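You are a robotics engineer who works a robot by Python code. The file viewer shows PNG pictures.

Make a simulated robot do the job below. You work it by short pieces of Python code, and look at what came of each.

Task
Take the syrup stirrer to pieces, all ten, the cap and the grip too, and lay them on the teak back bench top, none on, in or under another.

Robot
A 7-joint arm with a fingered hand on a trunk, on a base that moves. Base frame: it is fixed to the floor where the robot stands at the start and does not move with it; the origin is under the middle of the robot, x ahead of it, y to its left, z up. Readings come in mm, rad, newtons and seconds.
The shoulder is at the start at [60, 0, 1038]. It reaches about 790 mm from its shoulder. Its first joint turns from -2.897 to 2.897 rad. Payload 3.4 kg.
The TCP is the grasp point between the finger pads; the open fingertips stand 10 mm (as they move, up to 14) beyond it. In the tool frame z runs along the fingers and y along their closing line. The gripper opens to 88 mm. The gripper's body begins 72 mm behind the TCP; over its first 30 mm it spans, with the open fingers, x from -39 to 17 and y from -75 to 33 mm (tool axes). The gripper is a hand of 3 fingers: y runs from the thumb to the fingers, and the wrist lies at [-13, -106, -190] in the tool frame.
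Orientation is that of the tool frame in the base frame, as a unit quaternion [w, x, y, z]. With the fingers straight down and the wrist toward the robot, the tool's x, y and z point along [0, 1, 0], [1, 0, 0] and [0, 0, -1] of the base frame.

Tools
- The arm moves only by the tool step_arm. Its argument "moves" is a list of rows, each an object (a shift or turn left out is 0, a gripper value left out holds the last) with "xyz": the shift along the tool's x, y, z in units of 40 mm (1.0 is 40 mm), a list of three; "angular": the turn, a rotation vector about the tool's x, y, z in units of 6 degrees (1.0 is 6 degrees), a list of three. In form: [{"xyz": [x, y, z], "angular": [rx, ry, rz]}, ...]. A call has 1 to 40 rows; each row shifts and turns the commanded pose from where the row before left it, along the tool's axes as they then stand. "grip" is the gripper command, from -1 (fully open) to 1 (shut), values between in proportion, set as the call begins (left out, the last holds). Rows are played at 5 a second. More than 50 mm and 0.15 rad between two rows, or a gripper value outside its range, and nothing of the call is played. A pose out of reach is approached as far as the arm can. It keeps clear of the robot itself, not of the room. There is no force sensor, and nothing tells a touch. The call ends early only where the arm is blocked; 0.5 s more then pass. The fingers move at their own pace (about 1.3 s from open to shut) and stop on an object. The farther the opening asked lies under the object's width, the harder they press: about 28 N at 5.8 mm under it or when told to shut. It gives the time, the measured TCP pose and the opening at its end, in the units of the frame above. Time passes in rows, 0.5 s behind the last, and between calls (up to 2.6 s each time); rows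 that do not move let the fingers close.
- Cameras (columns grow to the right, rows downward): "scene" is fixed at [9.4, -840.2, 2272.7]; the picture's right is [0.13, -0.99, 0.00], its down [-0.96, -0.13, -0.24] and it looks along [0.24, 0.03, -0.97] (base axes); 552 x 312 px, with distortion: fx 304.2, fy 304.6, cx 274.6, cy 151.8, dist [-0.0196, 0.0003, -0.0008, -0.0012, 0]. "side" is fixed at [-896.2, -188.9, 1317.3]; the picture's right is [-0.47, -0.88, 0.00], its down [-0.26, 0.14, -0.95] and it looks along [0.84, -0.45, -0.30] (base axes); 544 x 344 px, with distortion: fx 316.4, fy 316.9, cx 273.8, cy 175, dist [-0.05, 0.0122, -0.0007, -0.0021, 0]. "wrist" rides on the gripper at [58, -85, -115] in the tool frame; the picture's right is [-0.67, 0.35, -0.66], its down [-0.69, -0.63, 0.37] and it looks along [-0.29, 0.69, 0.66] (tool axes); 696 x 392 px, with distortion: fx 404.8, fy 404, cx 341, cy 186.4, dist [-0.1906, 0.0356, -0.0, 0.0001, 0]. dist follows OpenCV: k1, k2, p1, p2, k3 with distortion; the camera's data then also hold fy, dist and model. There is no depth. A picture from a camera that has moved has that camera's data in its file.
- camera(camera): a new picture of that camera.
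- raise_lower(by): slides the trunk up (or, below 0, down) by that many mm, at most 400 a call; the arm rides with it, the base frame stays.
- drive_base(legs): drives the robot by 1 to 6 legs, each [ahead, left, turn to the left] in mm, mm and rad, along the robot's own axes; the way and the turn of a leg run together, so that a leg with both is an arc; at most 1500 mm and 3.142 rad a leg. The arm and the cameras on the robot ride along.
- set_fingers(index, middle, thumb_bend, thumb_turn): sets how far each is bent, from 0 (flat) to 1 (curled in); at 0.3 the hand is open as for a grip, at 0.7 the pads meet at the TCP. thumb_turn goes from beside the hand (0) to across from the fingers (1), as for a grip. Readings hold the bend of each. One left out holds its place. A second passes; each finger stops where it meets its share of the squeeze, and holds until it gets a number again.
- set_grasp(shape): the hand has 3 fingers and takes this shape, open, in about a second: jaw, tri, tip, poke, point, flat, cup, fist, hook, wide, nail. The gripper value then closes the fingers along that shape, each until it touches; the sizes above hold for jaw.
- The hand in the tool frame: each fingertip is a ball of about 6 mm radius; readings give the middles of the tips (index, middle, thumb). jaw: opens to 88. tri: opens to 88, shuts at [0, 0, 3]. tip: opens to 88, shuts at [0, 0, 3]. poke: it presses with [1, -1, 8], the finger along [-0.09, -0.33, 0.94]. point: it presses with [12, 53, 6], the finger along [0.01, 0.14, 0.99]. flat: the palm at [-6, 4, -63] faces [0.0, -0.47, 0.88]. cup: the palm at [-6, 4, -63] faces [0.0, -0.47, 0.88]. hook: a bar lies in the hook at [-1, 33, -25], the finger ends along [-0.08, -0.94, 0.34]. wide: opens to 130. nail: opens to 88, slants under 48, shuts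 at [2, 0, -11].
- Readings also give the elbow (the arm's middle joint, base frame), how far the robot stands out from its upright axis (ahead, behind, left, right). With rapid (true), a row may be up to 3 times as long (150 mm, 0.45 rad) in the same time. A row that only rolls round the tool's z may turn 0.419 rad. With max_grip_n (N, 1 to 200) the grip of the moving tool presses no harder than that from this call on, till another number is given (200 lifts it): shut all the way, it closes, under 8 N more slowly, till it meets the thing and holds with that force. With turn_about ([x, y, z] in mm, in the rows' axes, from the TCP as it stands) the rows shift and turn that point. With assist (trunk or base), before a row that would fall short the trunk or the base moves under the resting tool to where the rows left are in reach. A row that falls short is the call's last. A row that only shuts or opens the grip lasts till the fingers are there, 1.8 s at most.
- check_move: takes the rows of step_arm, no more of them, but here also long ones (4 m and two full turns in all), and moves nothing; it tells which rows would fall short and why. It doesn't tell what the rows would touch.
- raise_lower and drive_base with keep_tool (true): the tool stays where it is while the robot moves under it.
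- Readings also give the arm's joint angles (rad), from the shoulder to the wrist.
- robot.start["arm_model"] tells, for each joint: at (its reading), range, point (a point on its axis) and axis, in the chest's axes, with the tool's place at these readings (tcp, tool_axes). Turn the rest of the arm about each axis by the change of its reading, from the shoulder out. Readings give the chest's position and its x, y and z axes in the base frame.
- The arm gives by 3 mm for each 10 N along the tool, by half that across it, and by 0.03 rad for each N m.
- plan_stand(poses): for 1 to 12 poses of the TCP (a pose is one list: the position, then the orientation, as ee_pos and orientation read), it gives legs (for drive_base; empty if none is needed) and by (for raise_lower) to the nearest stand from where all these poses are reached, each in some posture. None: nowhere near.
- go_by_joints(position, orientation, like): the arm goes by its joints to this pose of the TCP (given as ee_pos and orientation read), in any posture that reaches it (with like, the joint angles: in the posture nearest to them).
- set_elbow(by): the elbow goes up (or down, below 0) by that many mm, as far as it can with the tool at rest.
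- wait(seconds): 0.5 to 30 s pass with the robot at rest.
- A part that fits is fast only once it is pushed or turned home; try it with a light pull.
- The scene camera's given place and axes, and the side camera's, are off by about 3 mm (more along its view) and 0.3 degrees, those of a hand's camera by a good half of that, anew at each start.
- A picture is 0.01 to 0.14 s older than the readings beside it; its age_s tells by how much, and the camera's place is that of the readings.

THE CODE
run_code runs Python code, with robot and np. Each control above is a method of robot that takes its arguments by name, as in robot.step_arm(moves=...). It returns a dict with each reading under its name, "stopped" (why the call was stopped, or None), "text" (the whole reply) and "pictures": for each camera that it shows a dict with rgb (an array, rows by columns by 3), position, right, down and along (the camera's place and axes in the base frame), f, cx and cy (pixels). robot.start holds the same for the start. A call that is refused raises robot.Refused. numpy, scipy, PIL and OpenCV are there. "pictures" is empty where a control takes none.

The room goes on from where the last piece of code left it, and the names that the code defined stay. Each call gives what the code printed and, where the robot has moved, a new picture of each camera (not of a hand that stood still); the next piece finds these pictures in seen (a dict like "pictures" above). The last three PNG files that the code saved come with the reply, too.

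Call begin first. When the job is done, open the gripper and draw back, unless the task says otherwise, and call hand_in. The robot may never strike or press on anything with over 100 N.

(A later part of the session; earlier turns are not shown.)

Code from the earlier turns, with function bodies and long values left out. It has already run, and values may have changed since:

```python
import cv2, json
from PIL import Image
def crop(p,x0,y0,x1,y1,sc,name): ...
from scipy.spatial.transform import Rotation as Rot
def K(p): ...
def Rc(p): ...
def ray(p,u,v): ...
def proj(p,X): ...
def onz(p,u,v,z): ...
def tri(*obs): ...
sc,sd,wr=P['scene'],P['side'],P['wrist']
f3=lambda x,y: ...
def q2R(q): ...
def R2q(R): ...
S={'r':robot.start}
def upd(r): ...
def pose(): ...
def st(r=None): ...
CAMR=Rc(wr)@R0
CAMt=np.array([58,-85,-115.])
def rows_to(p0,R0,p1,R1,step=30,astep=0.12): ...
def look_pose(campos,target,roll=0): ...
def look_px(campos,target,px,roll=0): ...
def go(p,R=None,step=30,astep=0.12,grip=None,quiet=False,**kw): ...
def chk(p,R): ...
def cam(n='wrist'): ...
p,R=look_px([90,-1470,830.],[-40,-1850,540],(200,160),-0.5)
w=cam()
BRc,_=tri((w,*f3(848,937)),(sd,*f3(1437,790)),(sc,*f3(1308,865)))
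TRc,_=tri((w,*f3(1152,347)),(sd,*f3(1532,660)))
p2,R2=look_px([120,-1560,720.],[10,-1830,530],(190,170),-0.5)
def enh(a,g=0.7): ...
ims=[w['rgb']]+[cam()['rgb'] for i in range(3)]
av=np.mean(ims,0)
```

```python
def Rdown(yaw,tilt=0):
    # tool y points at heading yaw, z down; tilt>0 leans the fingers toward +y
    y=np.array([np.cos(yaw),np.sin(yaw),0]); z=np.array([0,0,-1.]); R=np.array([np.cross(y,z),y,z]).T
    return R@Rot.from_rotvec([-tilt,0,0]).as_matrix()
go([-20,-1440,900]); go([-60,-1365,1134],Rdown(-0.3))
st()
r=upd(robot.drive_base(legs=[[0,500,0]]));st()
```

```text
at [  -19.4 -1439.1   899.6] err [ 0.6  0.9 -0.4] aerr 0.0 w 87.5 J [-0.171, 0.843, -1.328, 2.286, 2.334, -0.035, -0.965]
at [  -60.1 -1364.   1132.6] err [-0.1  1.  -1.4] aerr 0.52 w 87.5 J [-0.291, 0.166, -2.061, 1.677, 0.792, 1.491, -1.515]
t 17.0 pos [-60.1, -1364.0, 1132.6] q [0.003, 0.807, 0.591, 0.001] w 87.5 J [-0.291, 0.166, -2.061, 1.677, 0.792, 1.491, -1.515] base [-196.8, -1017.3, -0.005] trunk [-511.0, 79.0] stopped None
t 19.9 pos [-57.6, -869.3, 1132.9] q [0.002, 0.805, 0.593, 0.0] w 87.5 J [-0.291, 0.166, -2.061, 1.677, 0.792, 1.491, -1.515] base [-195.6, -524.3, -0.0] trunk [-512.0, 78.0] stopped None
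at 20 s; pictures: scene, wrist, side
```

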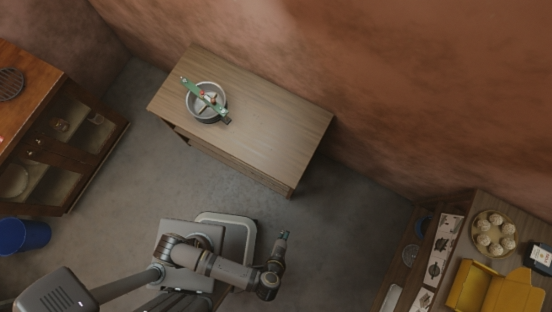

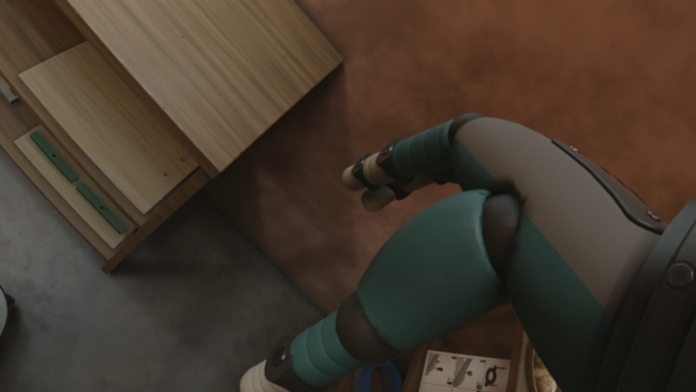

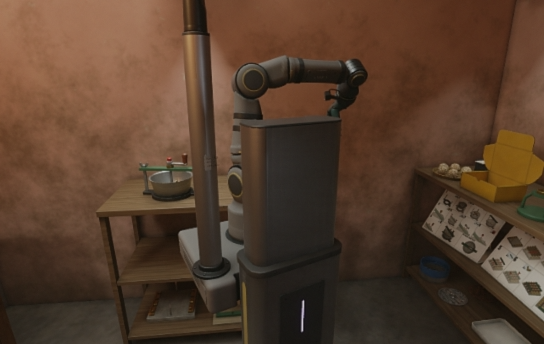

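```python
ims=[]
for hd in (-1.6,-2.4,-3.1):
    c=np.array([-150,-980,1300.])
    p,R=look_px(c,c+np.array([np.cos(hd),np.sin(hd),-0.4])*1000,(230,130),-0.3)
    t=chk(p,R); print(hd,p,t.split('\n')[0])
    if t.startswith('every'):
        go(p,R); ims.append(enh(cam()['rgb'],0.9))
Image.fromarray(np.vstack(ims)).save('a.png')
```

```text
-1.6 [ -199.6 -1097.4  1212.9] every row is in reach
at [ -200.8 -1098.2  1213.3] err [-1.2 -0.8  0.4] aerr 0.21 w 87.5 J [-0.698, -0.286, -2.32, 1.342, -0.047, 0.48, 0.314]
-2.4 [ -268.7 -1026.2  1212.9] every row is in reach
at [ -268.2 -1026.7  1213.5] err [ 0.5 -0.5  0.6] aerr 0.13 w 87.5 J [-0.62, -0.051, -2.203, 1.571, -1.044, 0.859, 1.696]
-3.1 [-270.6 -938.9 1212.9] every row is in reach
at [-272.3 -938.4 1212.7] err [-1.7  0.5 -0.2] aerr 0.17 w 87.5 J [-0.838, -0.208, -2.133, 1.463, -1.299, 1.738, 2.152]
at 27 s; pictures: scene, wrist, side, a.png
```

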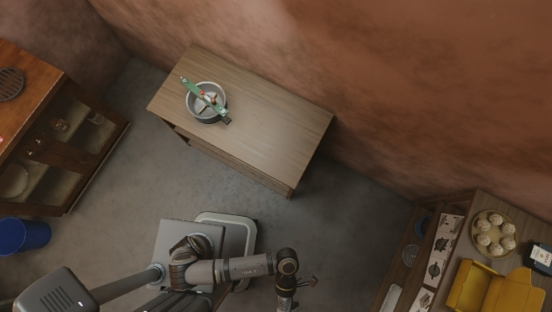

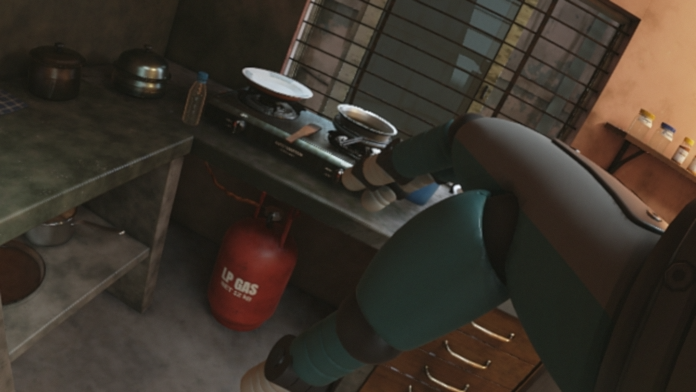

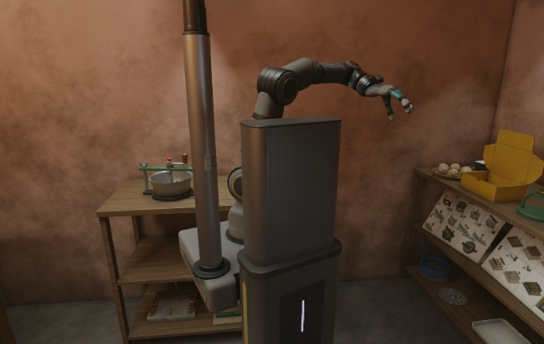

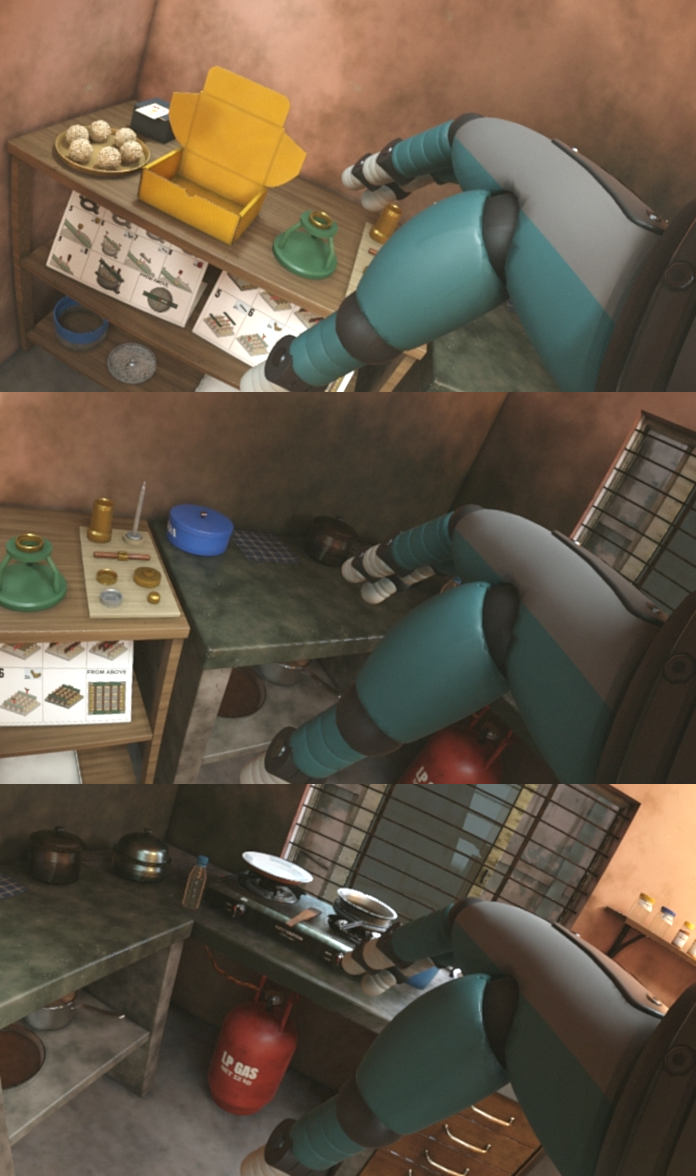

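```python
go([-60,-900,1150],Rdown(-1.2))
go([200,-750,1150],Rdown(-0.6))
go([260,-560,1150],Rdown(0))
FL=np.array([518.,-99]); YAW=-0.370
A=np.array([np.sin(YAW),-np.cos(YAW)]); B=np.array([np.cos(YAW),np.sin(YAW)])
def W(a,b,z): return np.r_[FL+a*A+b*B,z]
def AB(X): X=np.array(X,float); return np.array([(X[:2]-FL)@A,(X[:2]-FL)@B,X[2]])
def drive_to(xy,h,**kw):
    x,y,h0=S['r']['robot x, y, heading']; d=np.array(xy[:2])-[x,y]
    c,s=np.cos(h0),np.sin(h0); legs=[]
    if abs(h-h0)>0.02:
        legs.append([0,0,h-h0]); c,s=np.cos(h),np.sin(h)
    legs.append([float(c*d[0]+s*d[1]),float(-s*d[0]+c*d[1]),0])
    r=upd(robot.drive_base(legs=legs,**kw)); st()
drive_to(W(470,-390,0),YAW)
```

```text
at [ -58.5 -899.4 1150.2] err [1.5 0.6 0.2] aerr 0.36 w 87.5 J [-0.763, 0.326, -2.436, 1.778, 0.545, 1.056, -0.567]
at [ 200.2 -750.7 1147.3] err [ 0.2 -0.7 -2.7] aerr 0.29 w 87.5 J [-0.956, 0.585, -2.08, 1.719, 0.836, 1.157, -0.569]
at [ 259.2 -561.2 1151.4] err [-0.8 -1.2  1.4] aerr 0.27 w 87.5 J [-1.395, 0.641, -2.122, 1.735, 0.977, 1.265, -0.75]
t 40.7 pos [393.9, -597.4, 1152.1] q [-0.003, 0.827, 0.563, 0.0] w 87.5 J [-1.391, 0.641, -2.117, 1.731, 0.974, 1.269, -0.747] base [-15.2, -394.9, -0.377] trunk [-511.0, 79.0] stopped None
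at 41 s; pictures: scene, wrist, side
```

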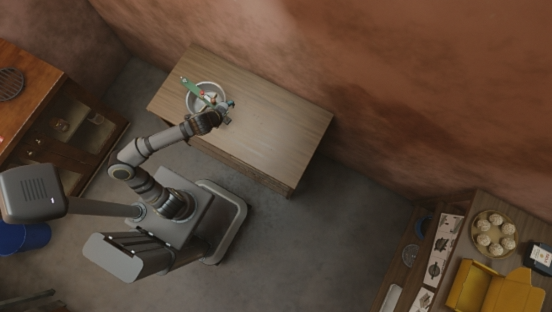

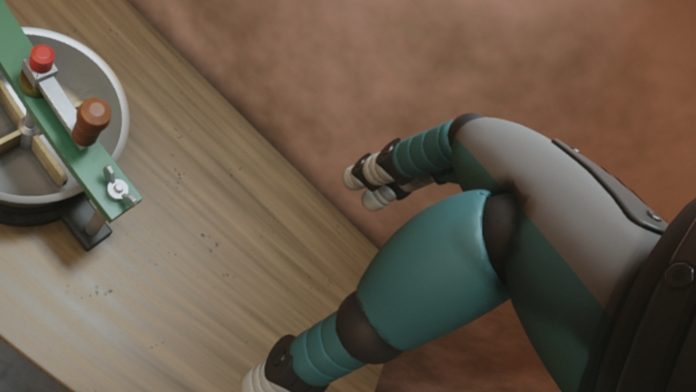

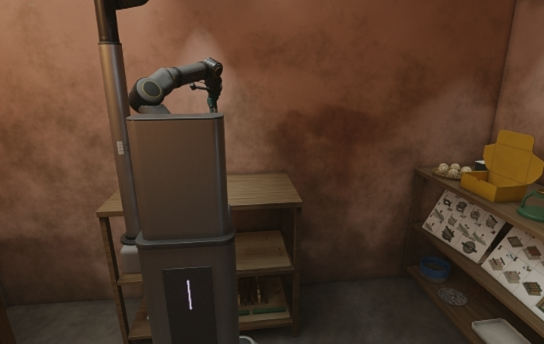

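```python
V={}
V['v0']=seen['wrist']
C=np.array([568,-427,920.])
def camat(p,R):
    c=dict(wr); M=CAMR@R.T; c.update(position=p+R@CAMt,right=M[0],down=M[1],along=M[2]); return c
# tool-down views
for yaw in (-0.9,-0.37,0.3,0.9):
  for tilt in (0,-0.4):
    R=Rdown(yaw,tilt); c=camat(np.zeros(3),R); o,d=ray(c,215,185)
    p=C-d*330-o
    print(yaw,tilt,p,AB(p),'cam',AB(p+o),chk(p,R).split('\n')[0])
```

```text
-0.9 0 [ 478.2 -371.5 1077.8] [ 268.4   61.4 1077.8] cam [ 175.4   17.4 1192.8] every row is in reach
-0.9 -0.4 [ 521.3 -425.8 1104. ] [ 303.5  121.2 1104. ] cam [ 236.5  121.6 1243.1] every row is in reach
-0.37 0 [ 462.4 -424.5 1077.8] [ 323.6   65.9 1077.8] cam [ 265.6  -19.1 1192.8] every row is in reach
-0.37 -0.4 [ 527.  -449.6 1104. ] [ 323.6  135.2 1104. ] cam [ 265.6  101.7 1243.1] every row is in reach
0.3 0 [ 483.7 -490.6 1077.8] [ 377.5  109.6 1077.8] cam [ 384.8    7.  1192.8] every row is in reach
0.3 -0.4 [ 549.9 -470.1 1104. ] [ 334.5  164.  1104. ] cam [ 309.8  101.7 1243.1] every row is in reach
0.9 0 [ 534.3 -527.1 1077.8] [ 393.2  170.  1077.8] cam [ 457.2   89.5 1192.8] every row is in reach
0.9 -0.4 [ 577.4 -472.8 1104. ] [ 327.   190.6 1104. ] cam [ 341.8  125.2 1243.1] would fall short: row 9, 10 (row 9: the arm is stretched; short by 12.0 mm and 0.07 rad; no clear posture reaches the last pose from here; it does with the base 100.0 mm ahead and 0.0 to the left; it does with the tool turned by [0.07, -0.489, 0.14] rad about the base axes; with assist the robot looks for a place from which the rows are in reach)
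at 41 s; pictures: scene, wrist, side
```

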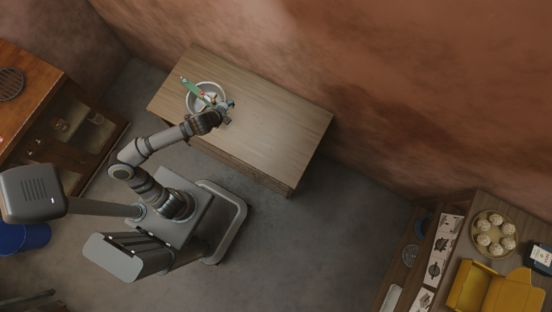

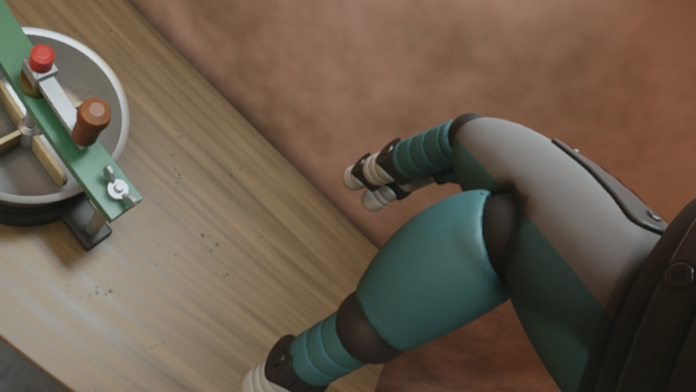

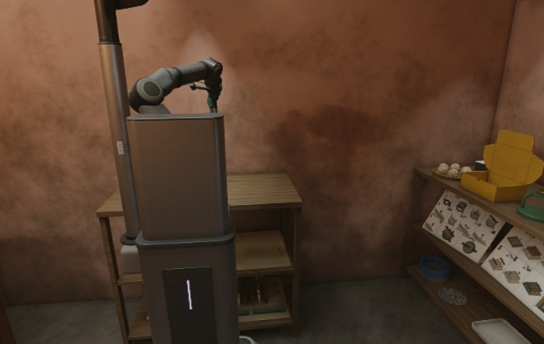

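```python
def view(name,C,yaw,tilt=0,dist=330,px=(215,185),**kw):
    R=Rdown(yaw,tilt); c=camat(np.zeros(3),R); o,d=ray(c,*px)
    p=np.array(C)-d*dist-o
    go(p,R,**kw); V[name]=cam(); return V[name]
def show(v,name,box=(0,0,464,392),s=3,marks=None,g=None):
    a=v['rgb'] if g is None else enh(v['rgb'],g)
    x0,y0,x1,y1=box
    im=np.array(Image.fromarray(a).crop(box).resize((int((x1-x0)*s),int((y1-y0)*s)),Image.BICUBIC))
    if marks is not None:
        for u,vv in proj(v,marks):
            cv2.circle(im,(int(round((u+.5-x0)*s-.5)),int(round((vv+.5-y0)*s-.5))),2,(255,0,255),-1)
    if name: Image.fromarray(im).save(name)
    return im
view('r',C,0.8); view('f',C,-0.37,-0.3); view('l',C,-1.2)
for n,f in zip('rfl','abc'): show(V[n],f+'.png')
```

```text
at [ 524.1 -524.3 1076.4] err [-0.4 -1.1 -1.4] aerr 0.28 w 87.5 J [-0.56, 0.682, -1.059, 1.157, 1.227, 1.58, -1.531]
at [ 511.3 -441.2 1101.8] err [1.3 1.8 1.7] aerr 0.4 w 87.5 J [-1.161, 0.791, -1.553, 1.229, 0.867, 1.454, -0.145]
at [ 497.9 -346.7 1076.7] err [-0.7  0.7 -1.1] aerr 0.27 w 87.5 J [-1.546, 1.187, -1.874, 1.319, 0.749, 1.522, 0.848]
at 48 s; pictures: scene, wrist, side, a.png, b.png, c.png
```

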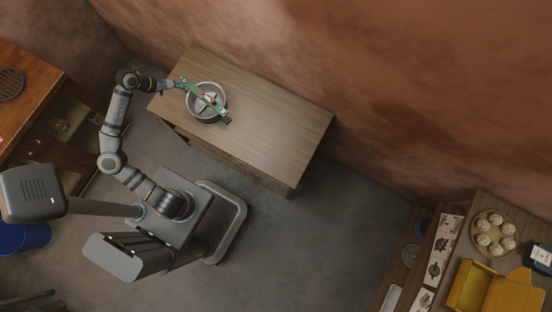

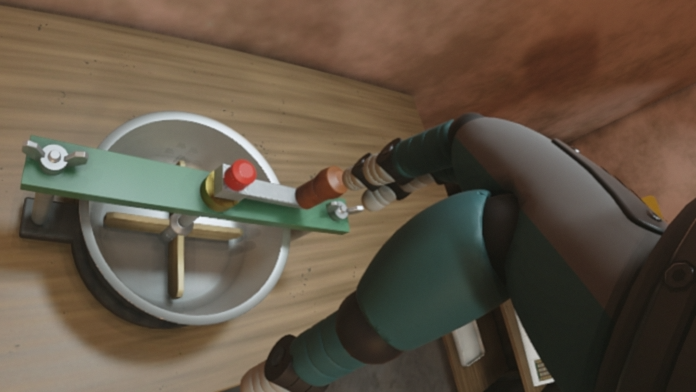

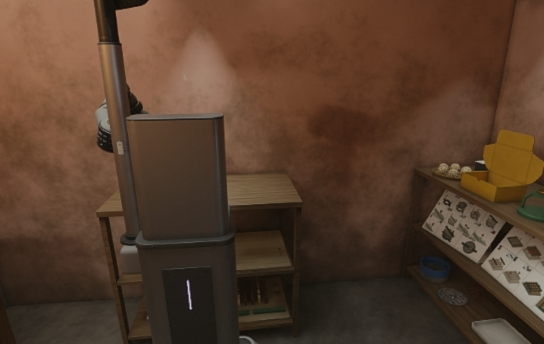

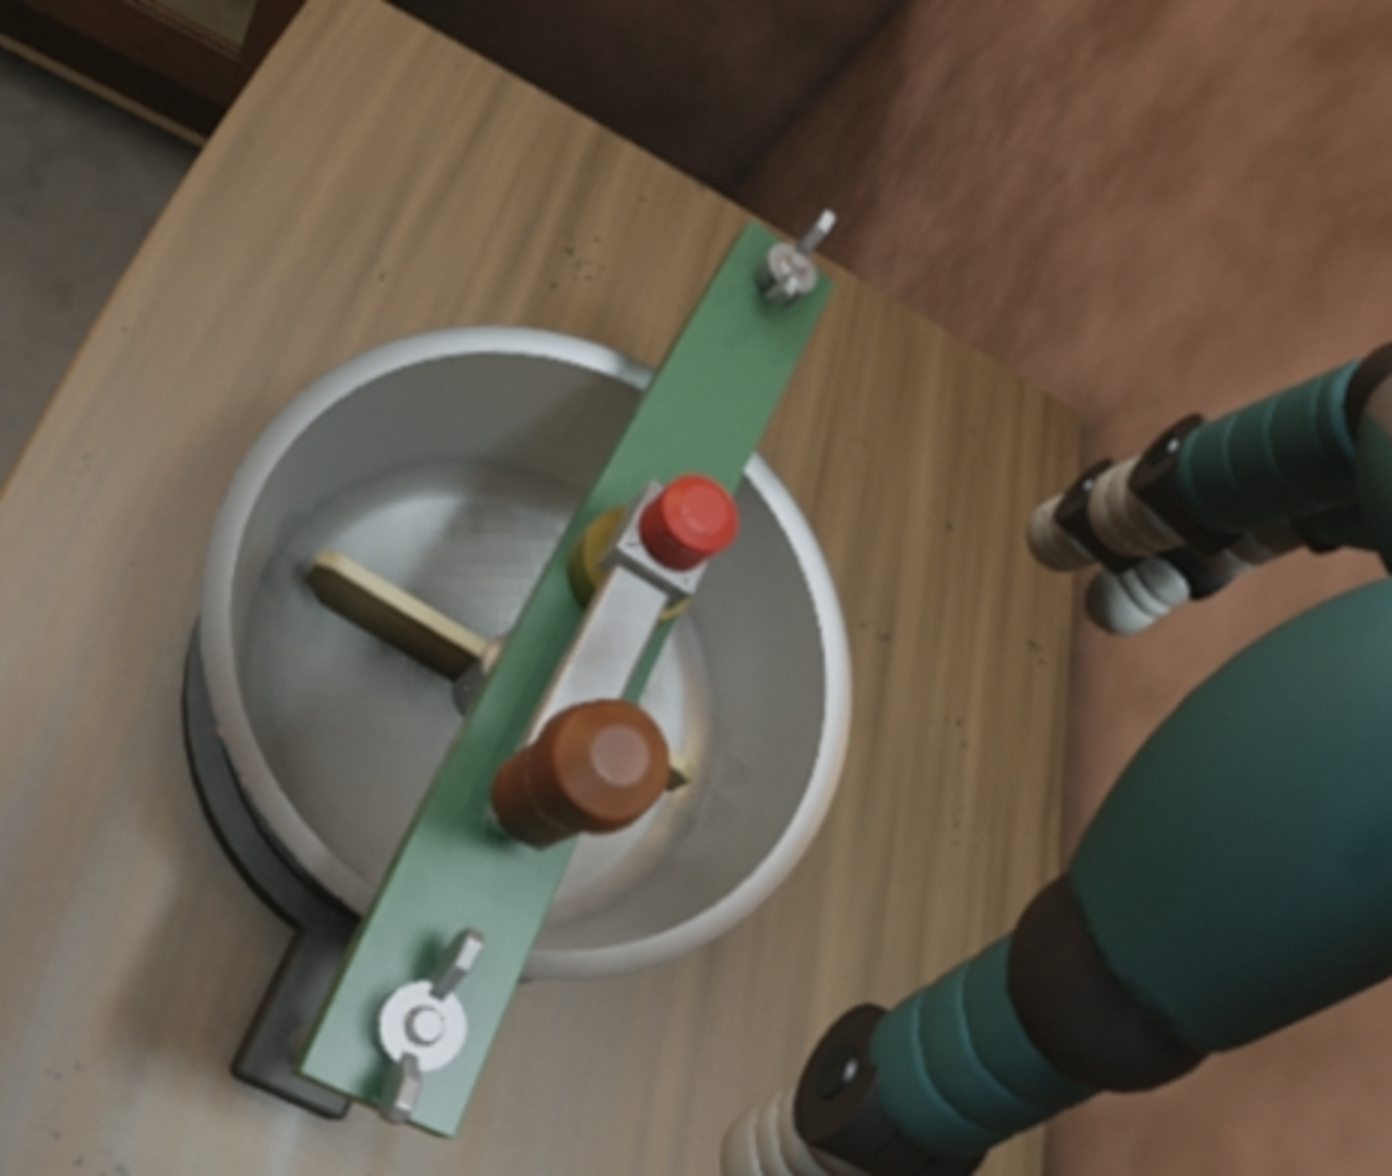

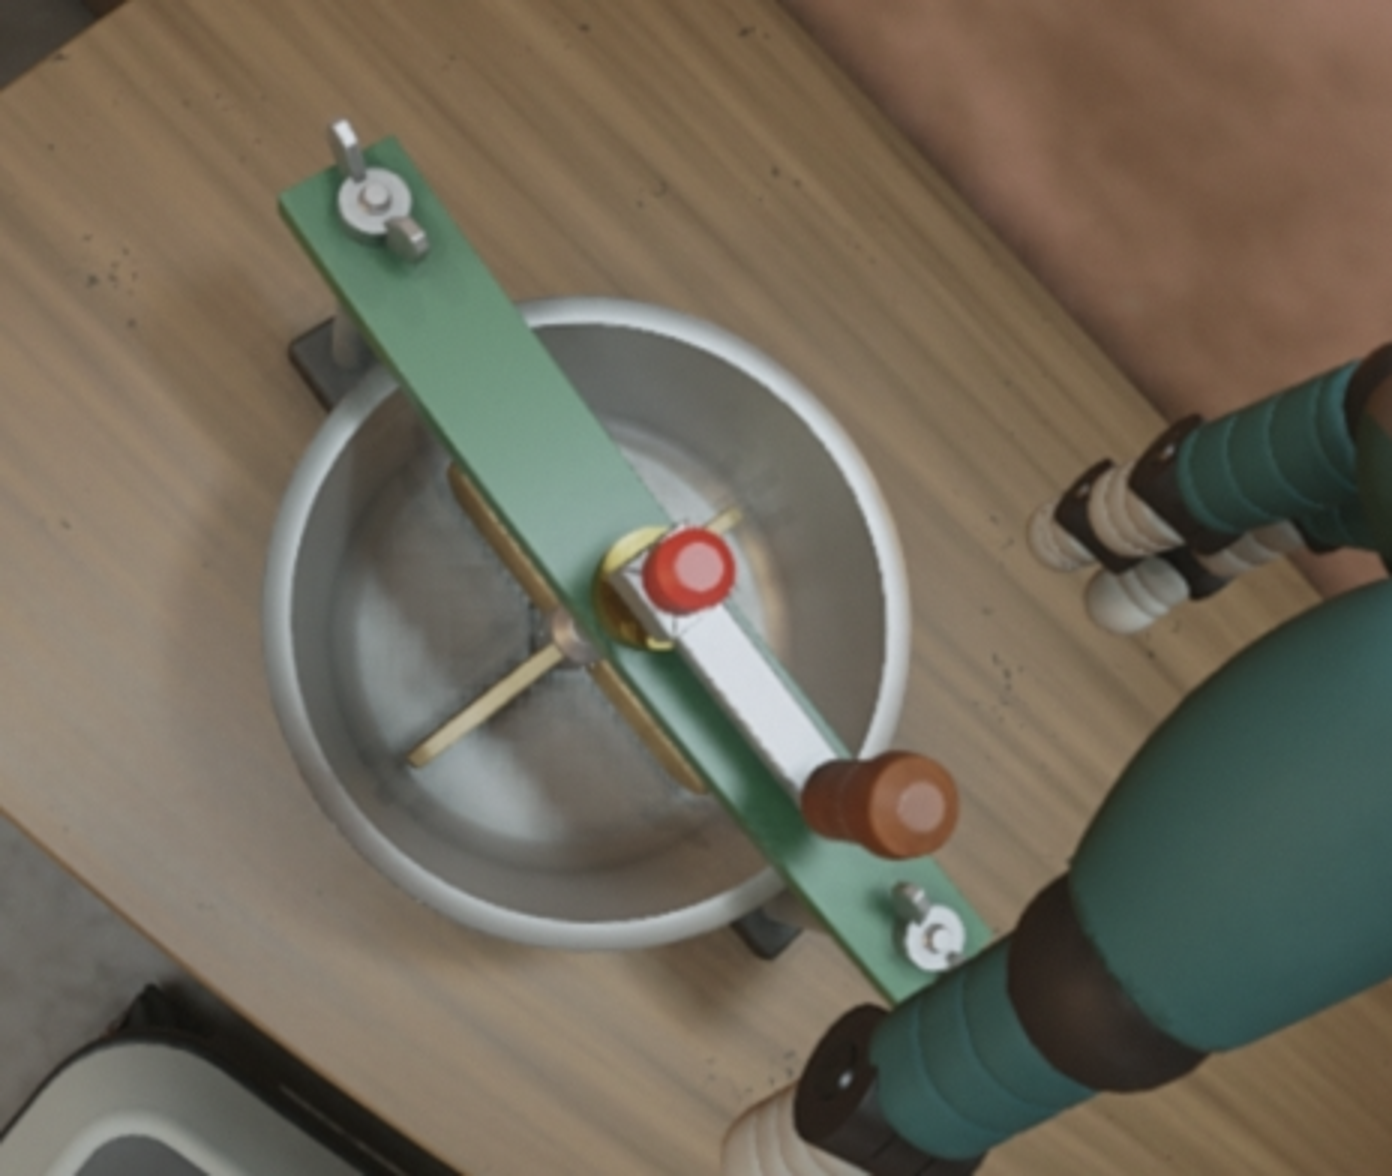

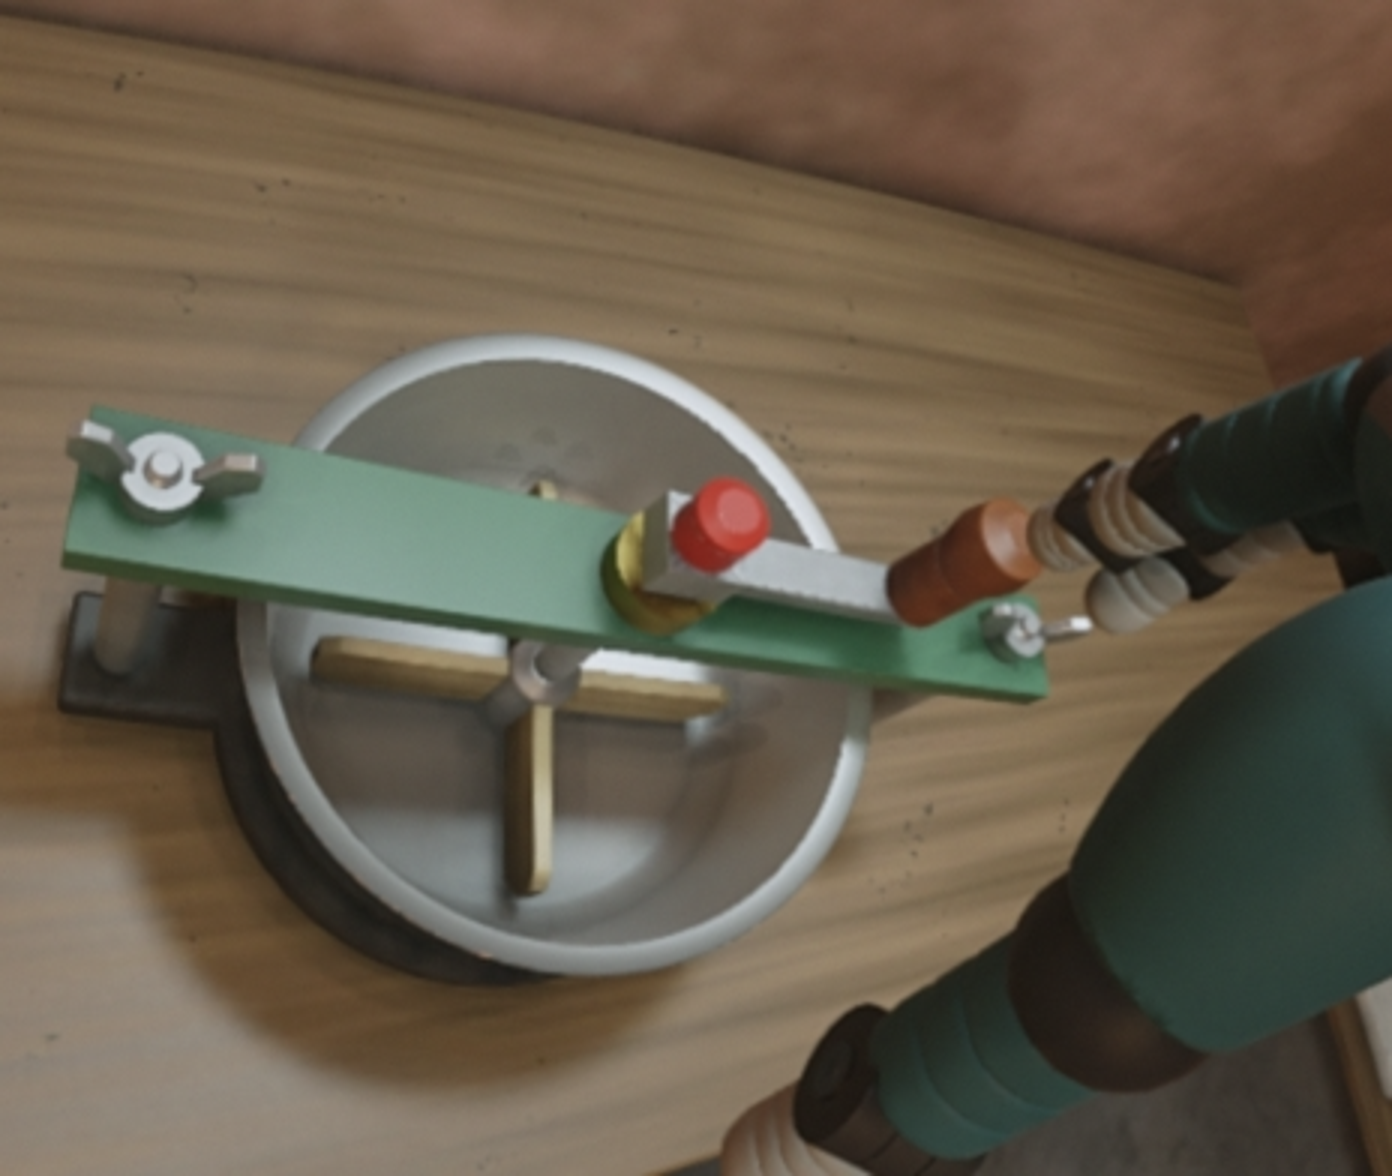

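```python
def T(**k): return tri(*[(V[n],*f3(*xy)) for n,xy in k.items()])
pts={
'cap':dict(r=(700,514),f=(699,567),l=(735,511)),
'grip':dict(r=(620,754),f=(921,804)),
'studL':dict(r=(794,269),f=(375,194),l=(164,463)),
'studR':dict(r=(427,1025),f=(938,942),l=(1027,632)),
'brLF':dict(r=(750,222),f=(279,199),l=(64,549)),
'brLB':dict(r=(833,283),f=(392,136),l=(93,406)),
'brRF':dict(r=(300,1069),l=(1048,692)),
'brRB':dict(r=(455,1135),l=(1039,596)),
'wingLL':dict(r=(826,219),f=(343,129),l=(95,433)),
'wingLR':dict(f=(412,240),l=(238,464)),
'wingRL':dict(r=(468,948),f=(906,892)),
'wingRR':dict(r=(403,1095),l=(1077,626)),
'blade':dict(r=(330,560),f=(422,757),l=(541,880)),
'footLF':dict(f=(290,349),l=(62,700)),
'spotA':dict(r=(553,286),f=(131,324)),
'spotB':dict(r=(948,525),f=(776,172),l=(262,187)),
'spotC':dict(f=(744,33),l=(121,81)),
'spotD':dict(r=(382,275),f=(64,524),l=(50,1038)),
}
X={}
for n,k in pts.items():
    X[n],e=T(**k); print(n,X[n],AB(X[n]),e)
```

```text
cap [ 563.3 -433.4  957.4] [295.3 163.2 957.4] [0.3, 0.6, 0.3]
grip [ 524.4 -495.9  979.9] [367.7 149.5 979.9] [0.6, 0.6]
studL [ 629.9 -326.3  923.5] [171.5 186.5 923.5] [0.3, 0.6, 0.3]
studR [ 496.7 -539.2  924.2] [418.1 139.3 924.2] [1.7, 1.0, 0.8]
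brLF [ 622.9 -302.2  911.8] [151.5 171.3 911.8] [0.9, 1.3, 0.6]
brLB [ 652.8 -320.3  912.8] [157.6 205.7 912.8] [0.8, 1.0, 0.5]
brRF [ 473.9 -544.9  912.4] [431.7 120.2 912.4] [0.3, 0.3]
brRB [ 503.5 -563.4  914.4] [438.2 154.4 914.4] [0.2, 0.2]
wingLL [ 636.8 -312.7  935.1] [156.3 188.  935.1] [0.6, 0.3, 0.5]
wingLR [ 621.8 -340.2  927.2] [187.3 184.  927.2] [1.2, 1.2]
wingRL [ 507.4 -524.5  927. ] [400.5 144.  927. ] [1.0, 1.0]
wingRR [ 489.4 -552.7  931.7] [433.4 137.4 931.7] [0.1, 0.1]
blade [ 506.5 -397.7  828.4] [282.6  97.3 828.4] [1.0, 0.9, 0.4]
footLF [ 622.9 -305.2  789.7] [154.3 172.4 789.7] [0.6, 0.6]
spotA [ 609.6 -251.   783.8] [108.6 140.3 783.8] [0.4, 0.4]
spotB [ 710.9 -405.2  890.6] [215.7 290.6 890.6] [10.4, 21.0, 13.7]
spotC [ 840.9 -406.   783.8] [169.5 412.  783.8] [1.5, 1.5]
spotD [ 538.1 -259.8  782.5] [142.6  76.9 782.5] [0.5, 0.7, 0.4]
at 48 s; pictures: none, as the robot has not moved
```

```python
ZB=783.
U=(X['studR']-X['studL']);U[2]=0;U/=np.linalg.norm(U); N=np.array([-U[1],U[0],0]); YS=np.arctan2(N[1],N[0]); print(np.round(U,3).tolist(),np.round(N,3).tolist(),YS)
C0=np.array([563.3,-433.2,0])
def SW(u,n,z): return C0+u*U+n*N+np.array([0,0,z])
def viewpose(C,yaw,tilt=0,dist=330,px=(215,185)):
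    R=Rdown(yaw,tilt); c=camat(np.zeros(3),R); o,d=ray(c,*px)
    return np.array(C)-d*dist-o,R,o
for yaw,tilt in [(-0.559,0.3),(-0.559,0.5),(-0.8,0.6)]:
    p,R,o=viewpose(SW(30,0,935),yaw,tilt,260,(235,150)); print(AB(p),AB(p+o),AB(p+R@[-13,-106,-190]),chk(p,R))
```

```text
[-0.53, -0.848, 0.0] [0.848, -0.53, 0.0] -0.5591343362187571
[351.5  48.7 993.1] [ 272.9  -53.5 1077.9] [ 334.7 -108.3 1143.3] every row is in reach
fingertips at the last pose, as now bent (base frame): [[480.0, -467.0, 1006.0], [473.0, -480.0, 1006.0], [396.0, -421.0, 978.0]]
[349.8  39.4 971.8] [ 268.4  -77.2 1031.9] [ 327.9 -143.9 1087.7] every row is in reach
fingertips at the last pose, as now bent (base frame): [[468.0, -460.0, 994.0], [462.0, -473.0, 994.0], [391.0, -418.0, 948.0]]
[319.6  34.  960.5] [ 210.5  -64.7 1007.4] [ 250.2 -148.5 1057.4] every row is in reach
fingertips at the last pose, as now bent (base frame): [[467.0, -437.0, 987.0], [458.0, -448.0, 987.0], [405.0, -382.0, 932.0]]
at 48 s; pictures: scene, wrist, side
```

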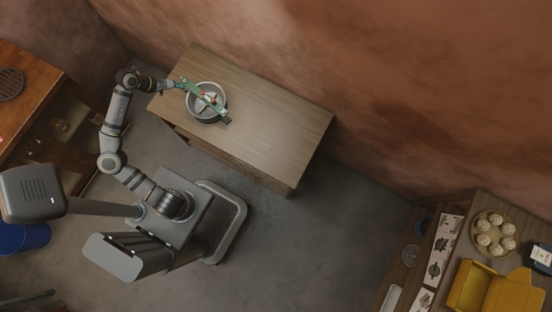

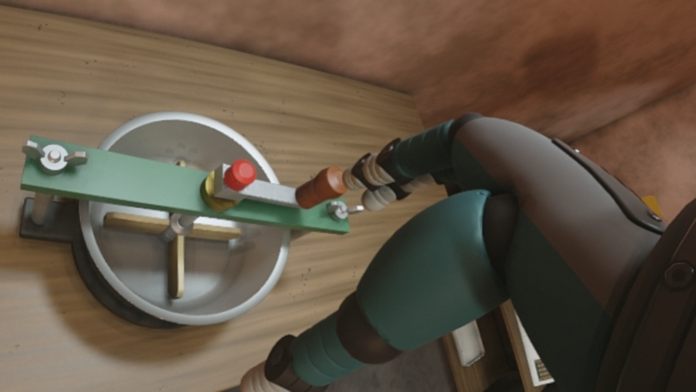

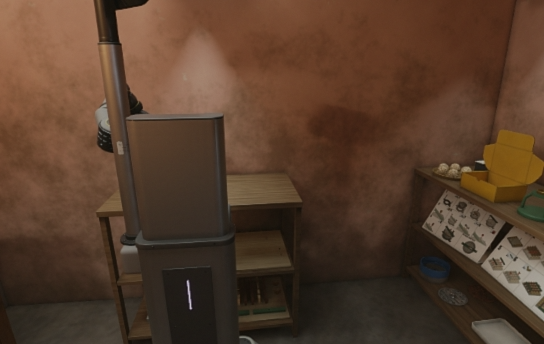

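```python
def rect(v,O,E1,E2,r1,r2,s=4,name=None,grid=10,g=None,lab=True):
    # plane O + x*E1 + y*E2 ; x to the right, y up
    xs=np.arange(r1[0],r1[1],1/s); ys=np.arange(r2[1],r2[0],-1/s)
    XX,YY=np.meshgrid(xs,ys); Pp=np.array(O,float)+XX[...,None]*E1+YY[...,None]*E2
    c=(Pp.reshape(-1,3)-v['position'])@Rc(v).T; x=c[:,0]/c[:,2]; y=c[:,1]/c[:,2]; k1,k2,p1,p2,k3=v['dist']; rr=x*x+y*y
    f=1+k1*rr+k2*rr*rr; xd=x*f+2*p1*x*y+p2*(rr+2*x*x); yd=y*f+p1*(rr+2*y*y)+2*p2*x*y
    mu=(v['f']*xd+v['cx']); mv=(v['fy']*yd+v['cy']); mu[c[:,2]<=1]=-99
    a=v['rgb'] if g is None else enh(v['rgb'],g)
    im=cv2.remap(a,mu.reshape(XX.shape).astype(np.float32),mv.reshape(XX.shape).astype(np.float32),cv2.INTER_CUBIC)
    if grid:
        gx=np.arange(np.ceil(r1[0]/grid)*grid,r1[1],grid); gy=np.arange(np.ceil(r2[0]/grid)*grid,r2[1],grid)
        for a_ in gx:
            for b_ in gy: cv2.circle(im,(int(round((a_-r1[0])*s)),int(round((r2[1]-b_)*s))),1,(255,255,0),-1)
        k=1 if grid*s>=38 else 2
        for a_ in gx:
            if round(a_/grid)%k==0: cv2.putText(im,'%d'%a_,(int((a_-r1[0])*s)-10,12),0,0.38,(255,255,255),1)
        for b_ in gy:
            if round(b_/grid)%k==0: cv2.putText(im,'%d'%b_,(1,int((r2[1]-b_)*s)+4),0,0.38,(255,255,255),1)
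    if name: Image.fromarray(im).save(name)
    return im
EZ=np.array([0,0,1.]); A3=np.r_[A,0]; B3=np.r_[B,0]
p,R,o=viewpose(SW(10,0,935),-0.7,0.6,260,(225,160))
go(p+[-20,10,90],R); go(p,R); V['low']=cam()
rect(V['low'],C0,U,EZ,(-160,160),(860,1000),4.5,'a.png');
```

```text
at [ 420.8 -398.3 1060.2] err [-1.5 -2.8  1.3] aerr 0.23 w 87.5 J [-1.822, -0.293, -0.833, 2.349, -1.595, 1.316, 2.089]
at [ 442.  -404.1  968.6] err [-0.3  1.4 -0.3] aerr 0.23 w 87.5 J [-1.752, 0.185, -0.922, 2.381, -1.607, 0.951, 2.466]
at 53 s; pictures: scene, wrist, side, a.png
```

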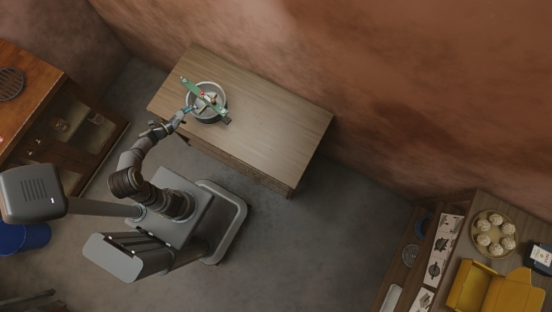

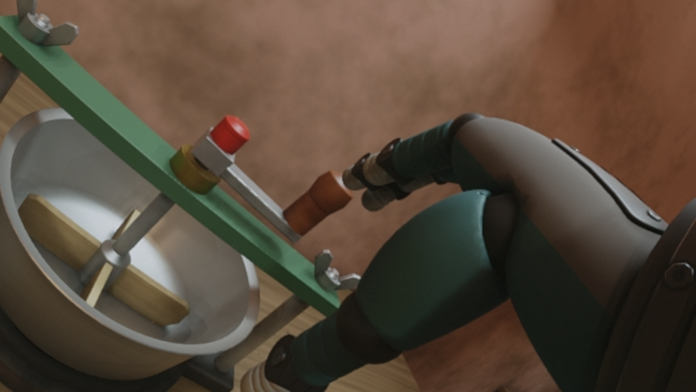

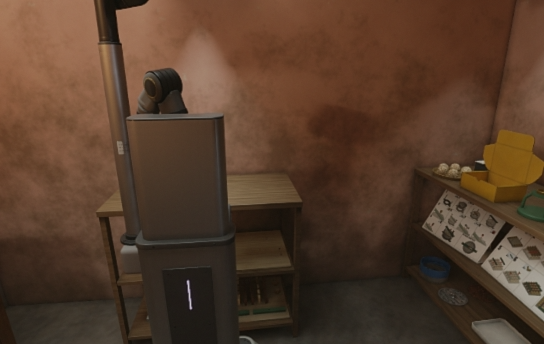

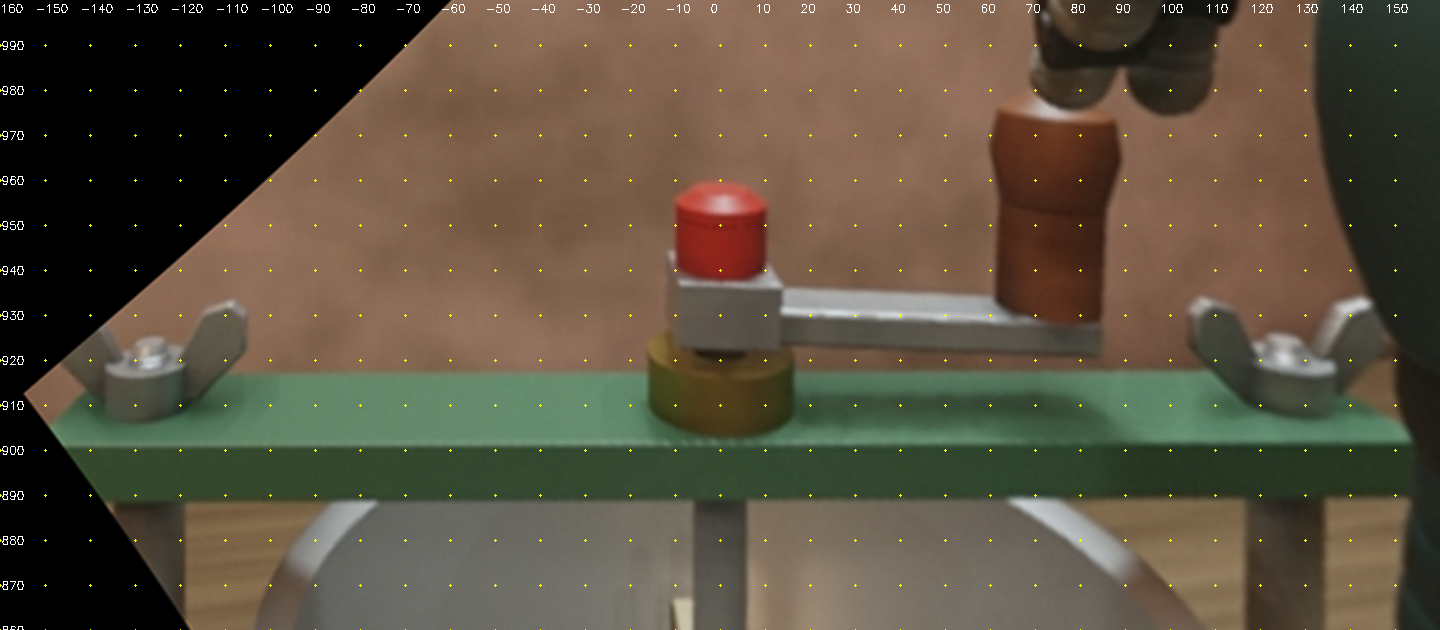

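```python
p0,R0=pose(); go(p0+[-10,5,100]); 
G=np.array([524.0,-496.3,0])
go(G+[0,0,1060],Rdown(YS))
Z=[{'xyz':[0,0,0],'angular':[0,0,0]}]
def grip(g,n=1,**kw):
    r=upd(robot.step_arm(moves=Z*n,grip=g,**kw)); print('grip',g,'w',r['gripper_width'],'tips',r['fingertips'],'bend',r['bend'],'pos',r['ee_pos'],r['stopped']); return r
for g in (-0.5,0,0.3,0.55,0.8,1): grip(g)
V['shut']=cam()
upd(robot.set_grasp(shape='tip'))
for g in (0,0.55,0.8,1): grip(g)
V['shut2']=cam()
upd(robot.set_grasp(shape='jaw')); grip(-0.1)
Image.fromarray(np.hstack([V['shut']['rgb'],V['shut2']['rgb']])).save('a.png')
```

```text
at [ 432.5 -399.8 1068.2] err [ 0.5 -0.7 -0.4] aerr 0.11 w 87.5 J [-1.826, -0.276, -0.86, 2.299, -1.59, 1.293, 2.049]
at [ 524.7 -496.1 1058.9] err [ 0.7  0.2 -1.1] aerr 0.41 w 87.5 J [-2.386, -0.508, -1.772, 1.614, -1.044, 1.045, 1.025]
grip -0.5 w 67.6 tips [[5.2, 39.2, 3.9], [-9.2, 38.0, 2.5], [-0.2, -39.4, 3.3]] bend [0.4, 0.4, 0.39, 0.99] pos [524.8, -496.4, 1058.7] None
grip 0 w 43.1 tips [[4.6, 27.7, 3.1], [-9.0, 28.0, 3.9], [0.7, -27.3, 2.9]] bend [0.5, 0.5, 0.5, 1.0] pos [524.8, -496.4, 1058.7] None
grip 0.3 w 29.4 tips [[4.8, 20.2, 2.9], [-8.7, 20.7, 3.2], [0.4, -21.3, 2.4]] bend [0.57, 0.57, 0.57, 1.0] pos [524.8, -496.4, 1058.7] None
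grip 0.55 w 18.9 tips [[5.0, 11.9, 1.6], [-8.5, 14.4, 2.5], [0.9, -9.7, 1.1]] bend [0.66, 0.64, 0.63, 1.0] pos [524.8, -496.4, 1058.7] None
grip 0.8 w 8.5 tips [[4.6, 7.6, 2.9], [-8.7, 7.9, 2.3], [-0.1, -4.5, -0.1]] bend [0.7, 0.7, 0.67, 1.0] pos [524.8, -496.4, 1058.7] None
grip 1 w 0.1 tips [[4.8, 0.2, 1.7], [-10.7, 1.4, 2.3], [-1.6, 3.8, -1.4]] bend [0.72, 0.72, 0.7, 1.0] pos [524.8, -496.4, 1058.7] None
grip 0 w 42.7 tips [[-0.6, 27.9, 3.0], [-7.6, -3.1, -39.7], [0.8, -27.9, 2.2]] bend [0.5, 0.93, 0.52, 1.0] pos [524.8, -496.4, 1058.7] None
grip 0.55 w 16.4 tips [[0.2, 14.1, 2.8], [-7.6, -3.1, -39.7], [0.6, -13.9, 2.3]] bend [0.62, 0.93, 0.62, 1.0] pos [524.8, -496.4, 1058.7] None
grip 0.8 w 7.4 tips [[1.4, 9.7, 3.2], [-7.6, -3.1, -39.7], [-0.4, -10.9, 3.0]] bend [0.66, 0.93, 0.66, 1.0] pos [524.8, -496.4, 1058.7] None
grip 1 w 0.1 tips [[4.5, -11.7, -3.6], [-7.3, -3.3, -42.3], [-4.3, 6.7, -3.6]] bend [0.77, 0.95, 0.75, 1.0] pos [524.8, -496.4, 1058.7] None
grip -0.1 w 47.2 tips [[5.8, 30.4, 2.7], [-9.1, 30.4, 2.1], [0.2, -31.3, 3.2]] bend [0.48, 0.48, 0.49, 1.0] pos [524.8, -496.4, 1058.7] None
at 71 s; pictures: scene, wrist, side, a.png
```

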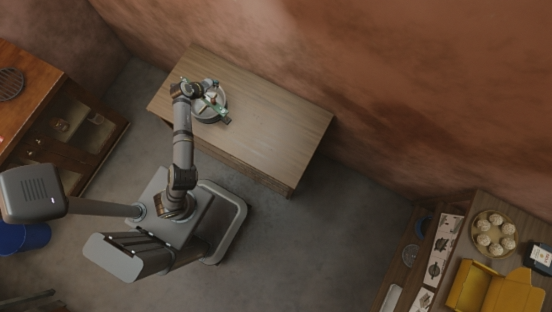

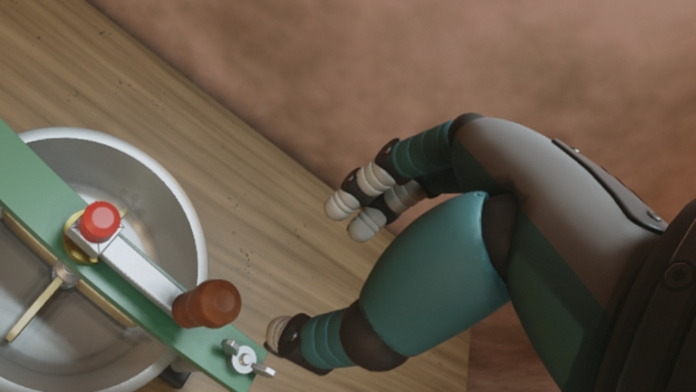

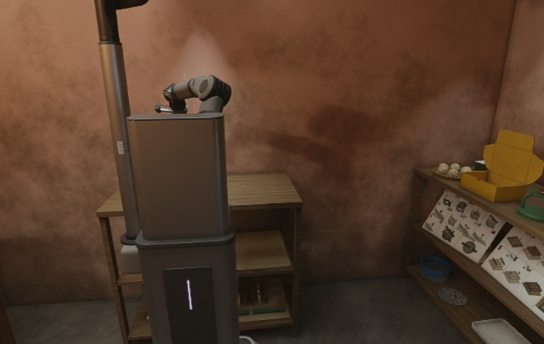

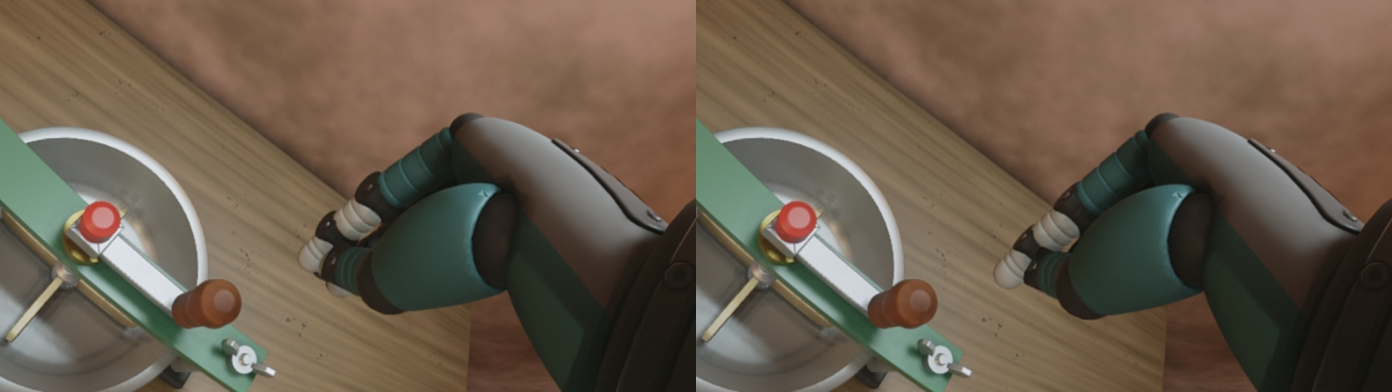

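```python
def goc(p,R=None,tol=0.8,n=2,**kw):
    R=pose()[1] if R is None else R
    r=go(p,R,quiet=True,**kw)
    for i in range(n):
        p1,R1=pose()
        if r['stopped'] or (np.linalg.norm(p1-p)<tol and Rot.from_matrix(R.T@R1).magnitude()<0.008): break
        r=go(p,R,quiet=True)
    p1,R1=pose(); print('at',p1,'err',p1-p,'aerr',round(float(np.degrees(Rot.from_matrix(R.T@R1).magnitude())),2),'w',r['gripper_width'],'J',r['joint angles'])
    return r
def SUN(X): X=np.array(X,float)-C0; return np.array([X@U,X@N,X[2]])
R=Rdown(YS)
goc(G+[0,0,1000]+R@[1.5,0,0],R)
V['g1']=cam()
goc(G+[0,0,958]+R@[1.5,0,0],R,step=12)
V['g2']=cam()
def tipsW():
    p,R=pose(); return p+np.array(S['r']['fingertips'])@R.T
mk=np.vstack([[G+[0,0,979],C0+[0,0,957]],tipsW()])
Image.fromarray(np.hstack([show(V['g1'],None,(130,100,430,392),2.3,marks=mk[:2]),show(V['g2'],None,(130,100,430,392),2.3,marks=mk)])).save('a.png')
```

```text
at [ 524.3 -495.7  998.5] err [-0.5 -0.7 -1.5] aerr 0.46 w 48.0 J [-2.421, -0.541, -1.868, 1.756, -1.157, 0.913, 1.171]
at [ 522.9 -493.4  958.5] err [-1.9  1.6  0.5] aerr 0.36 w 48.0 J [-2.485, -0.578, -1.96, 1.826, -1.276, 0.846, 1.297]
at 76 s; pictures: scene, wrist, side, a.png
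```

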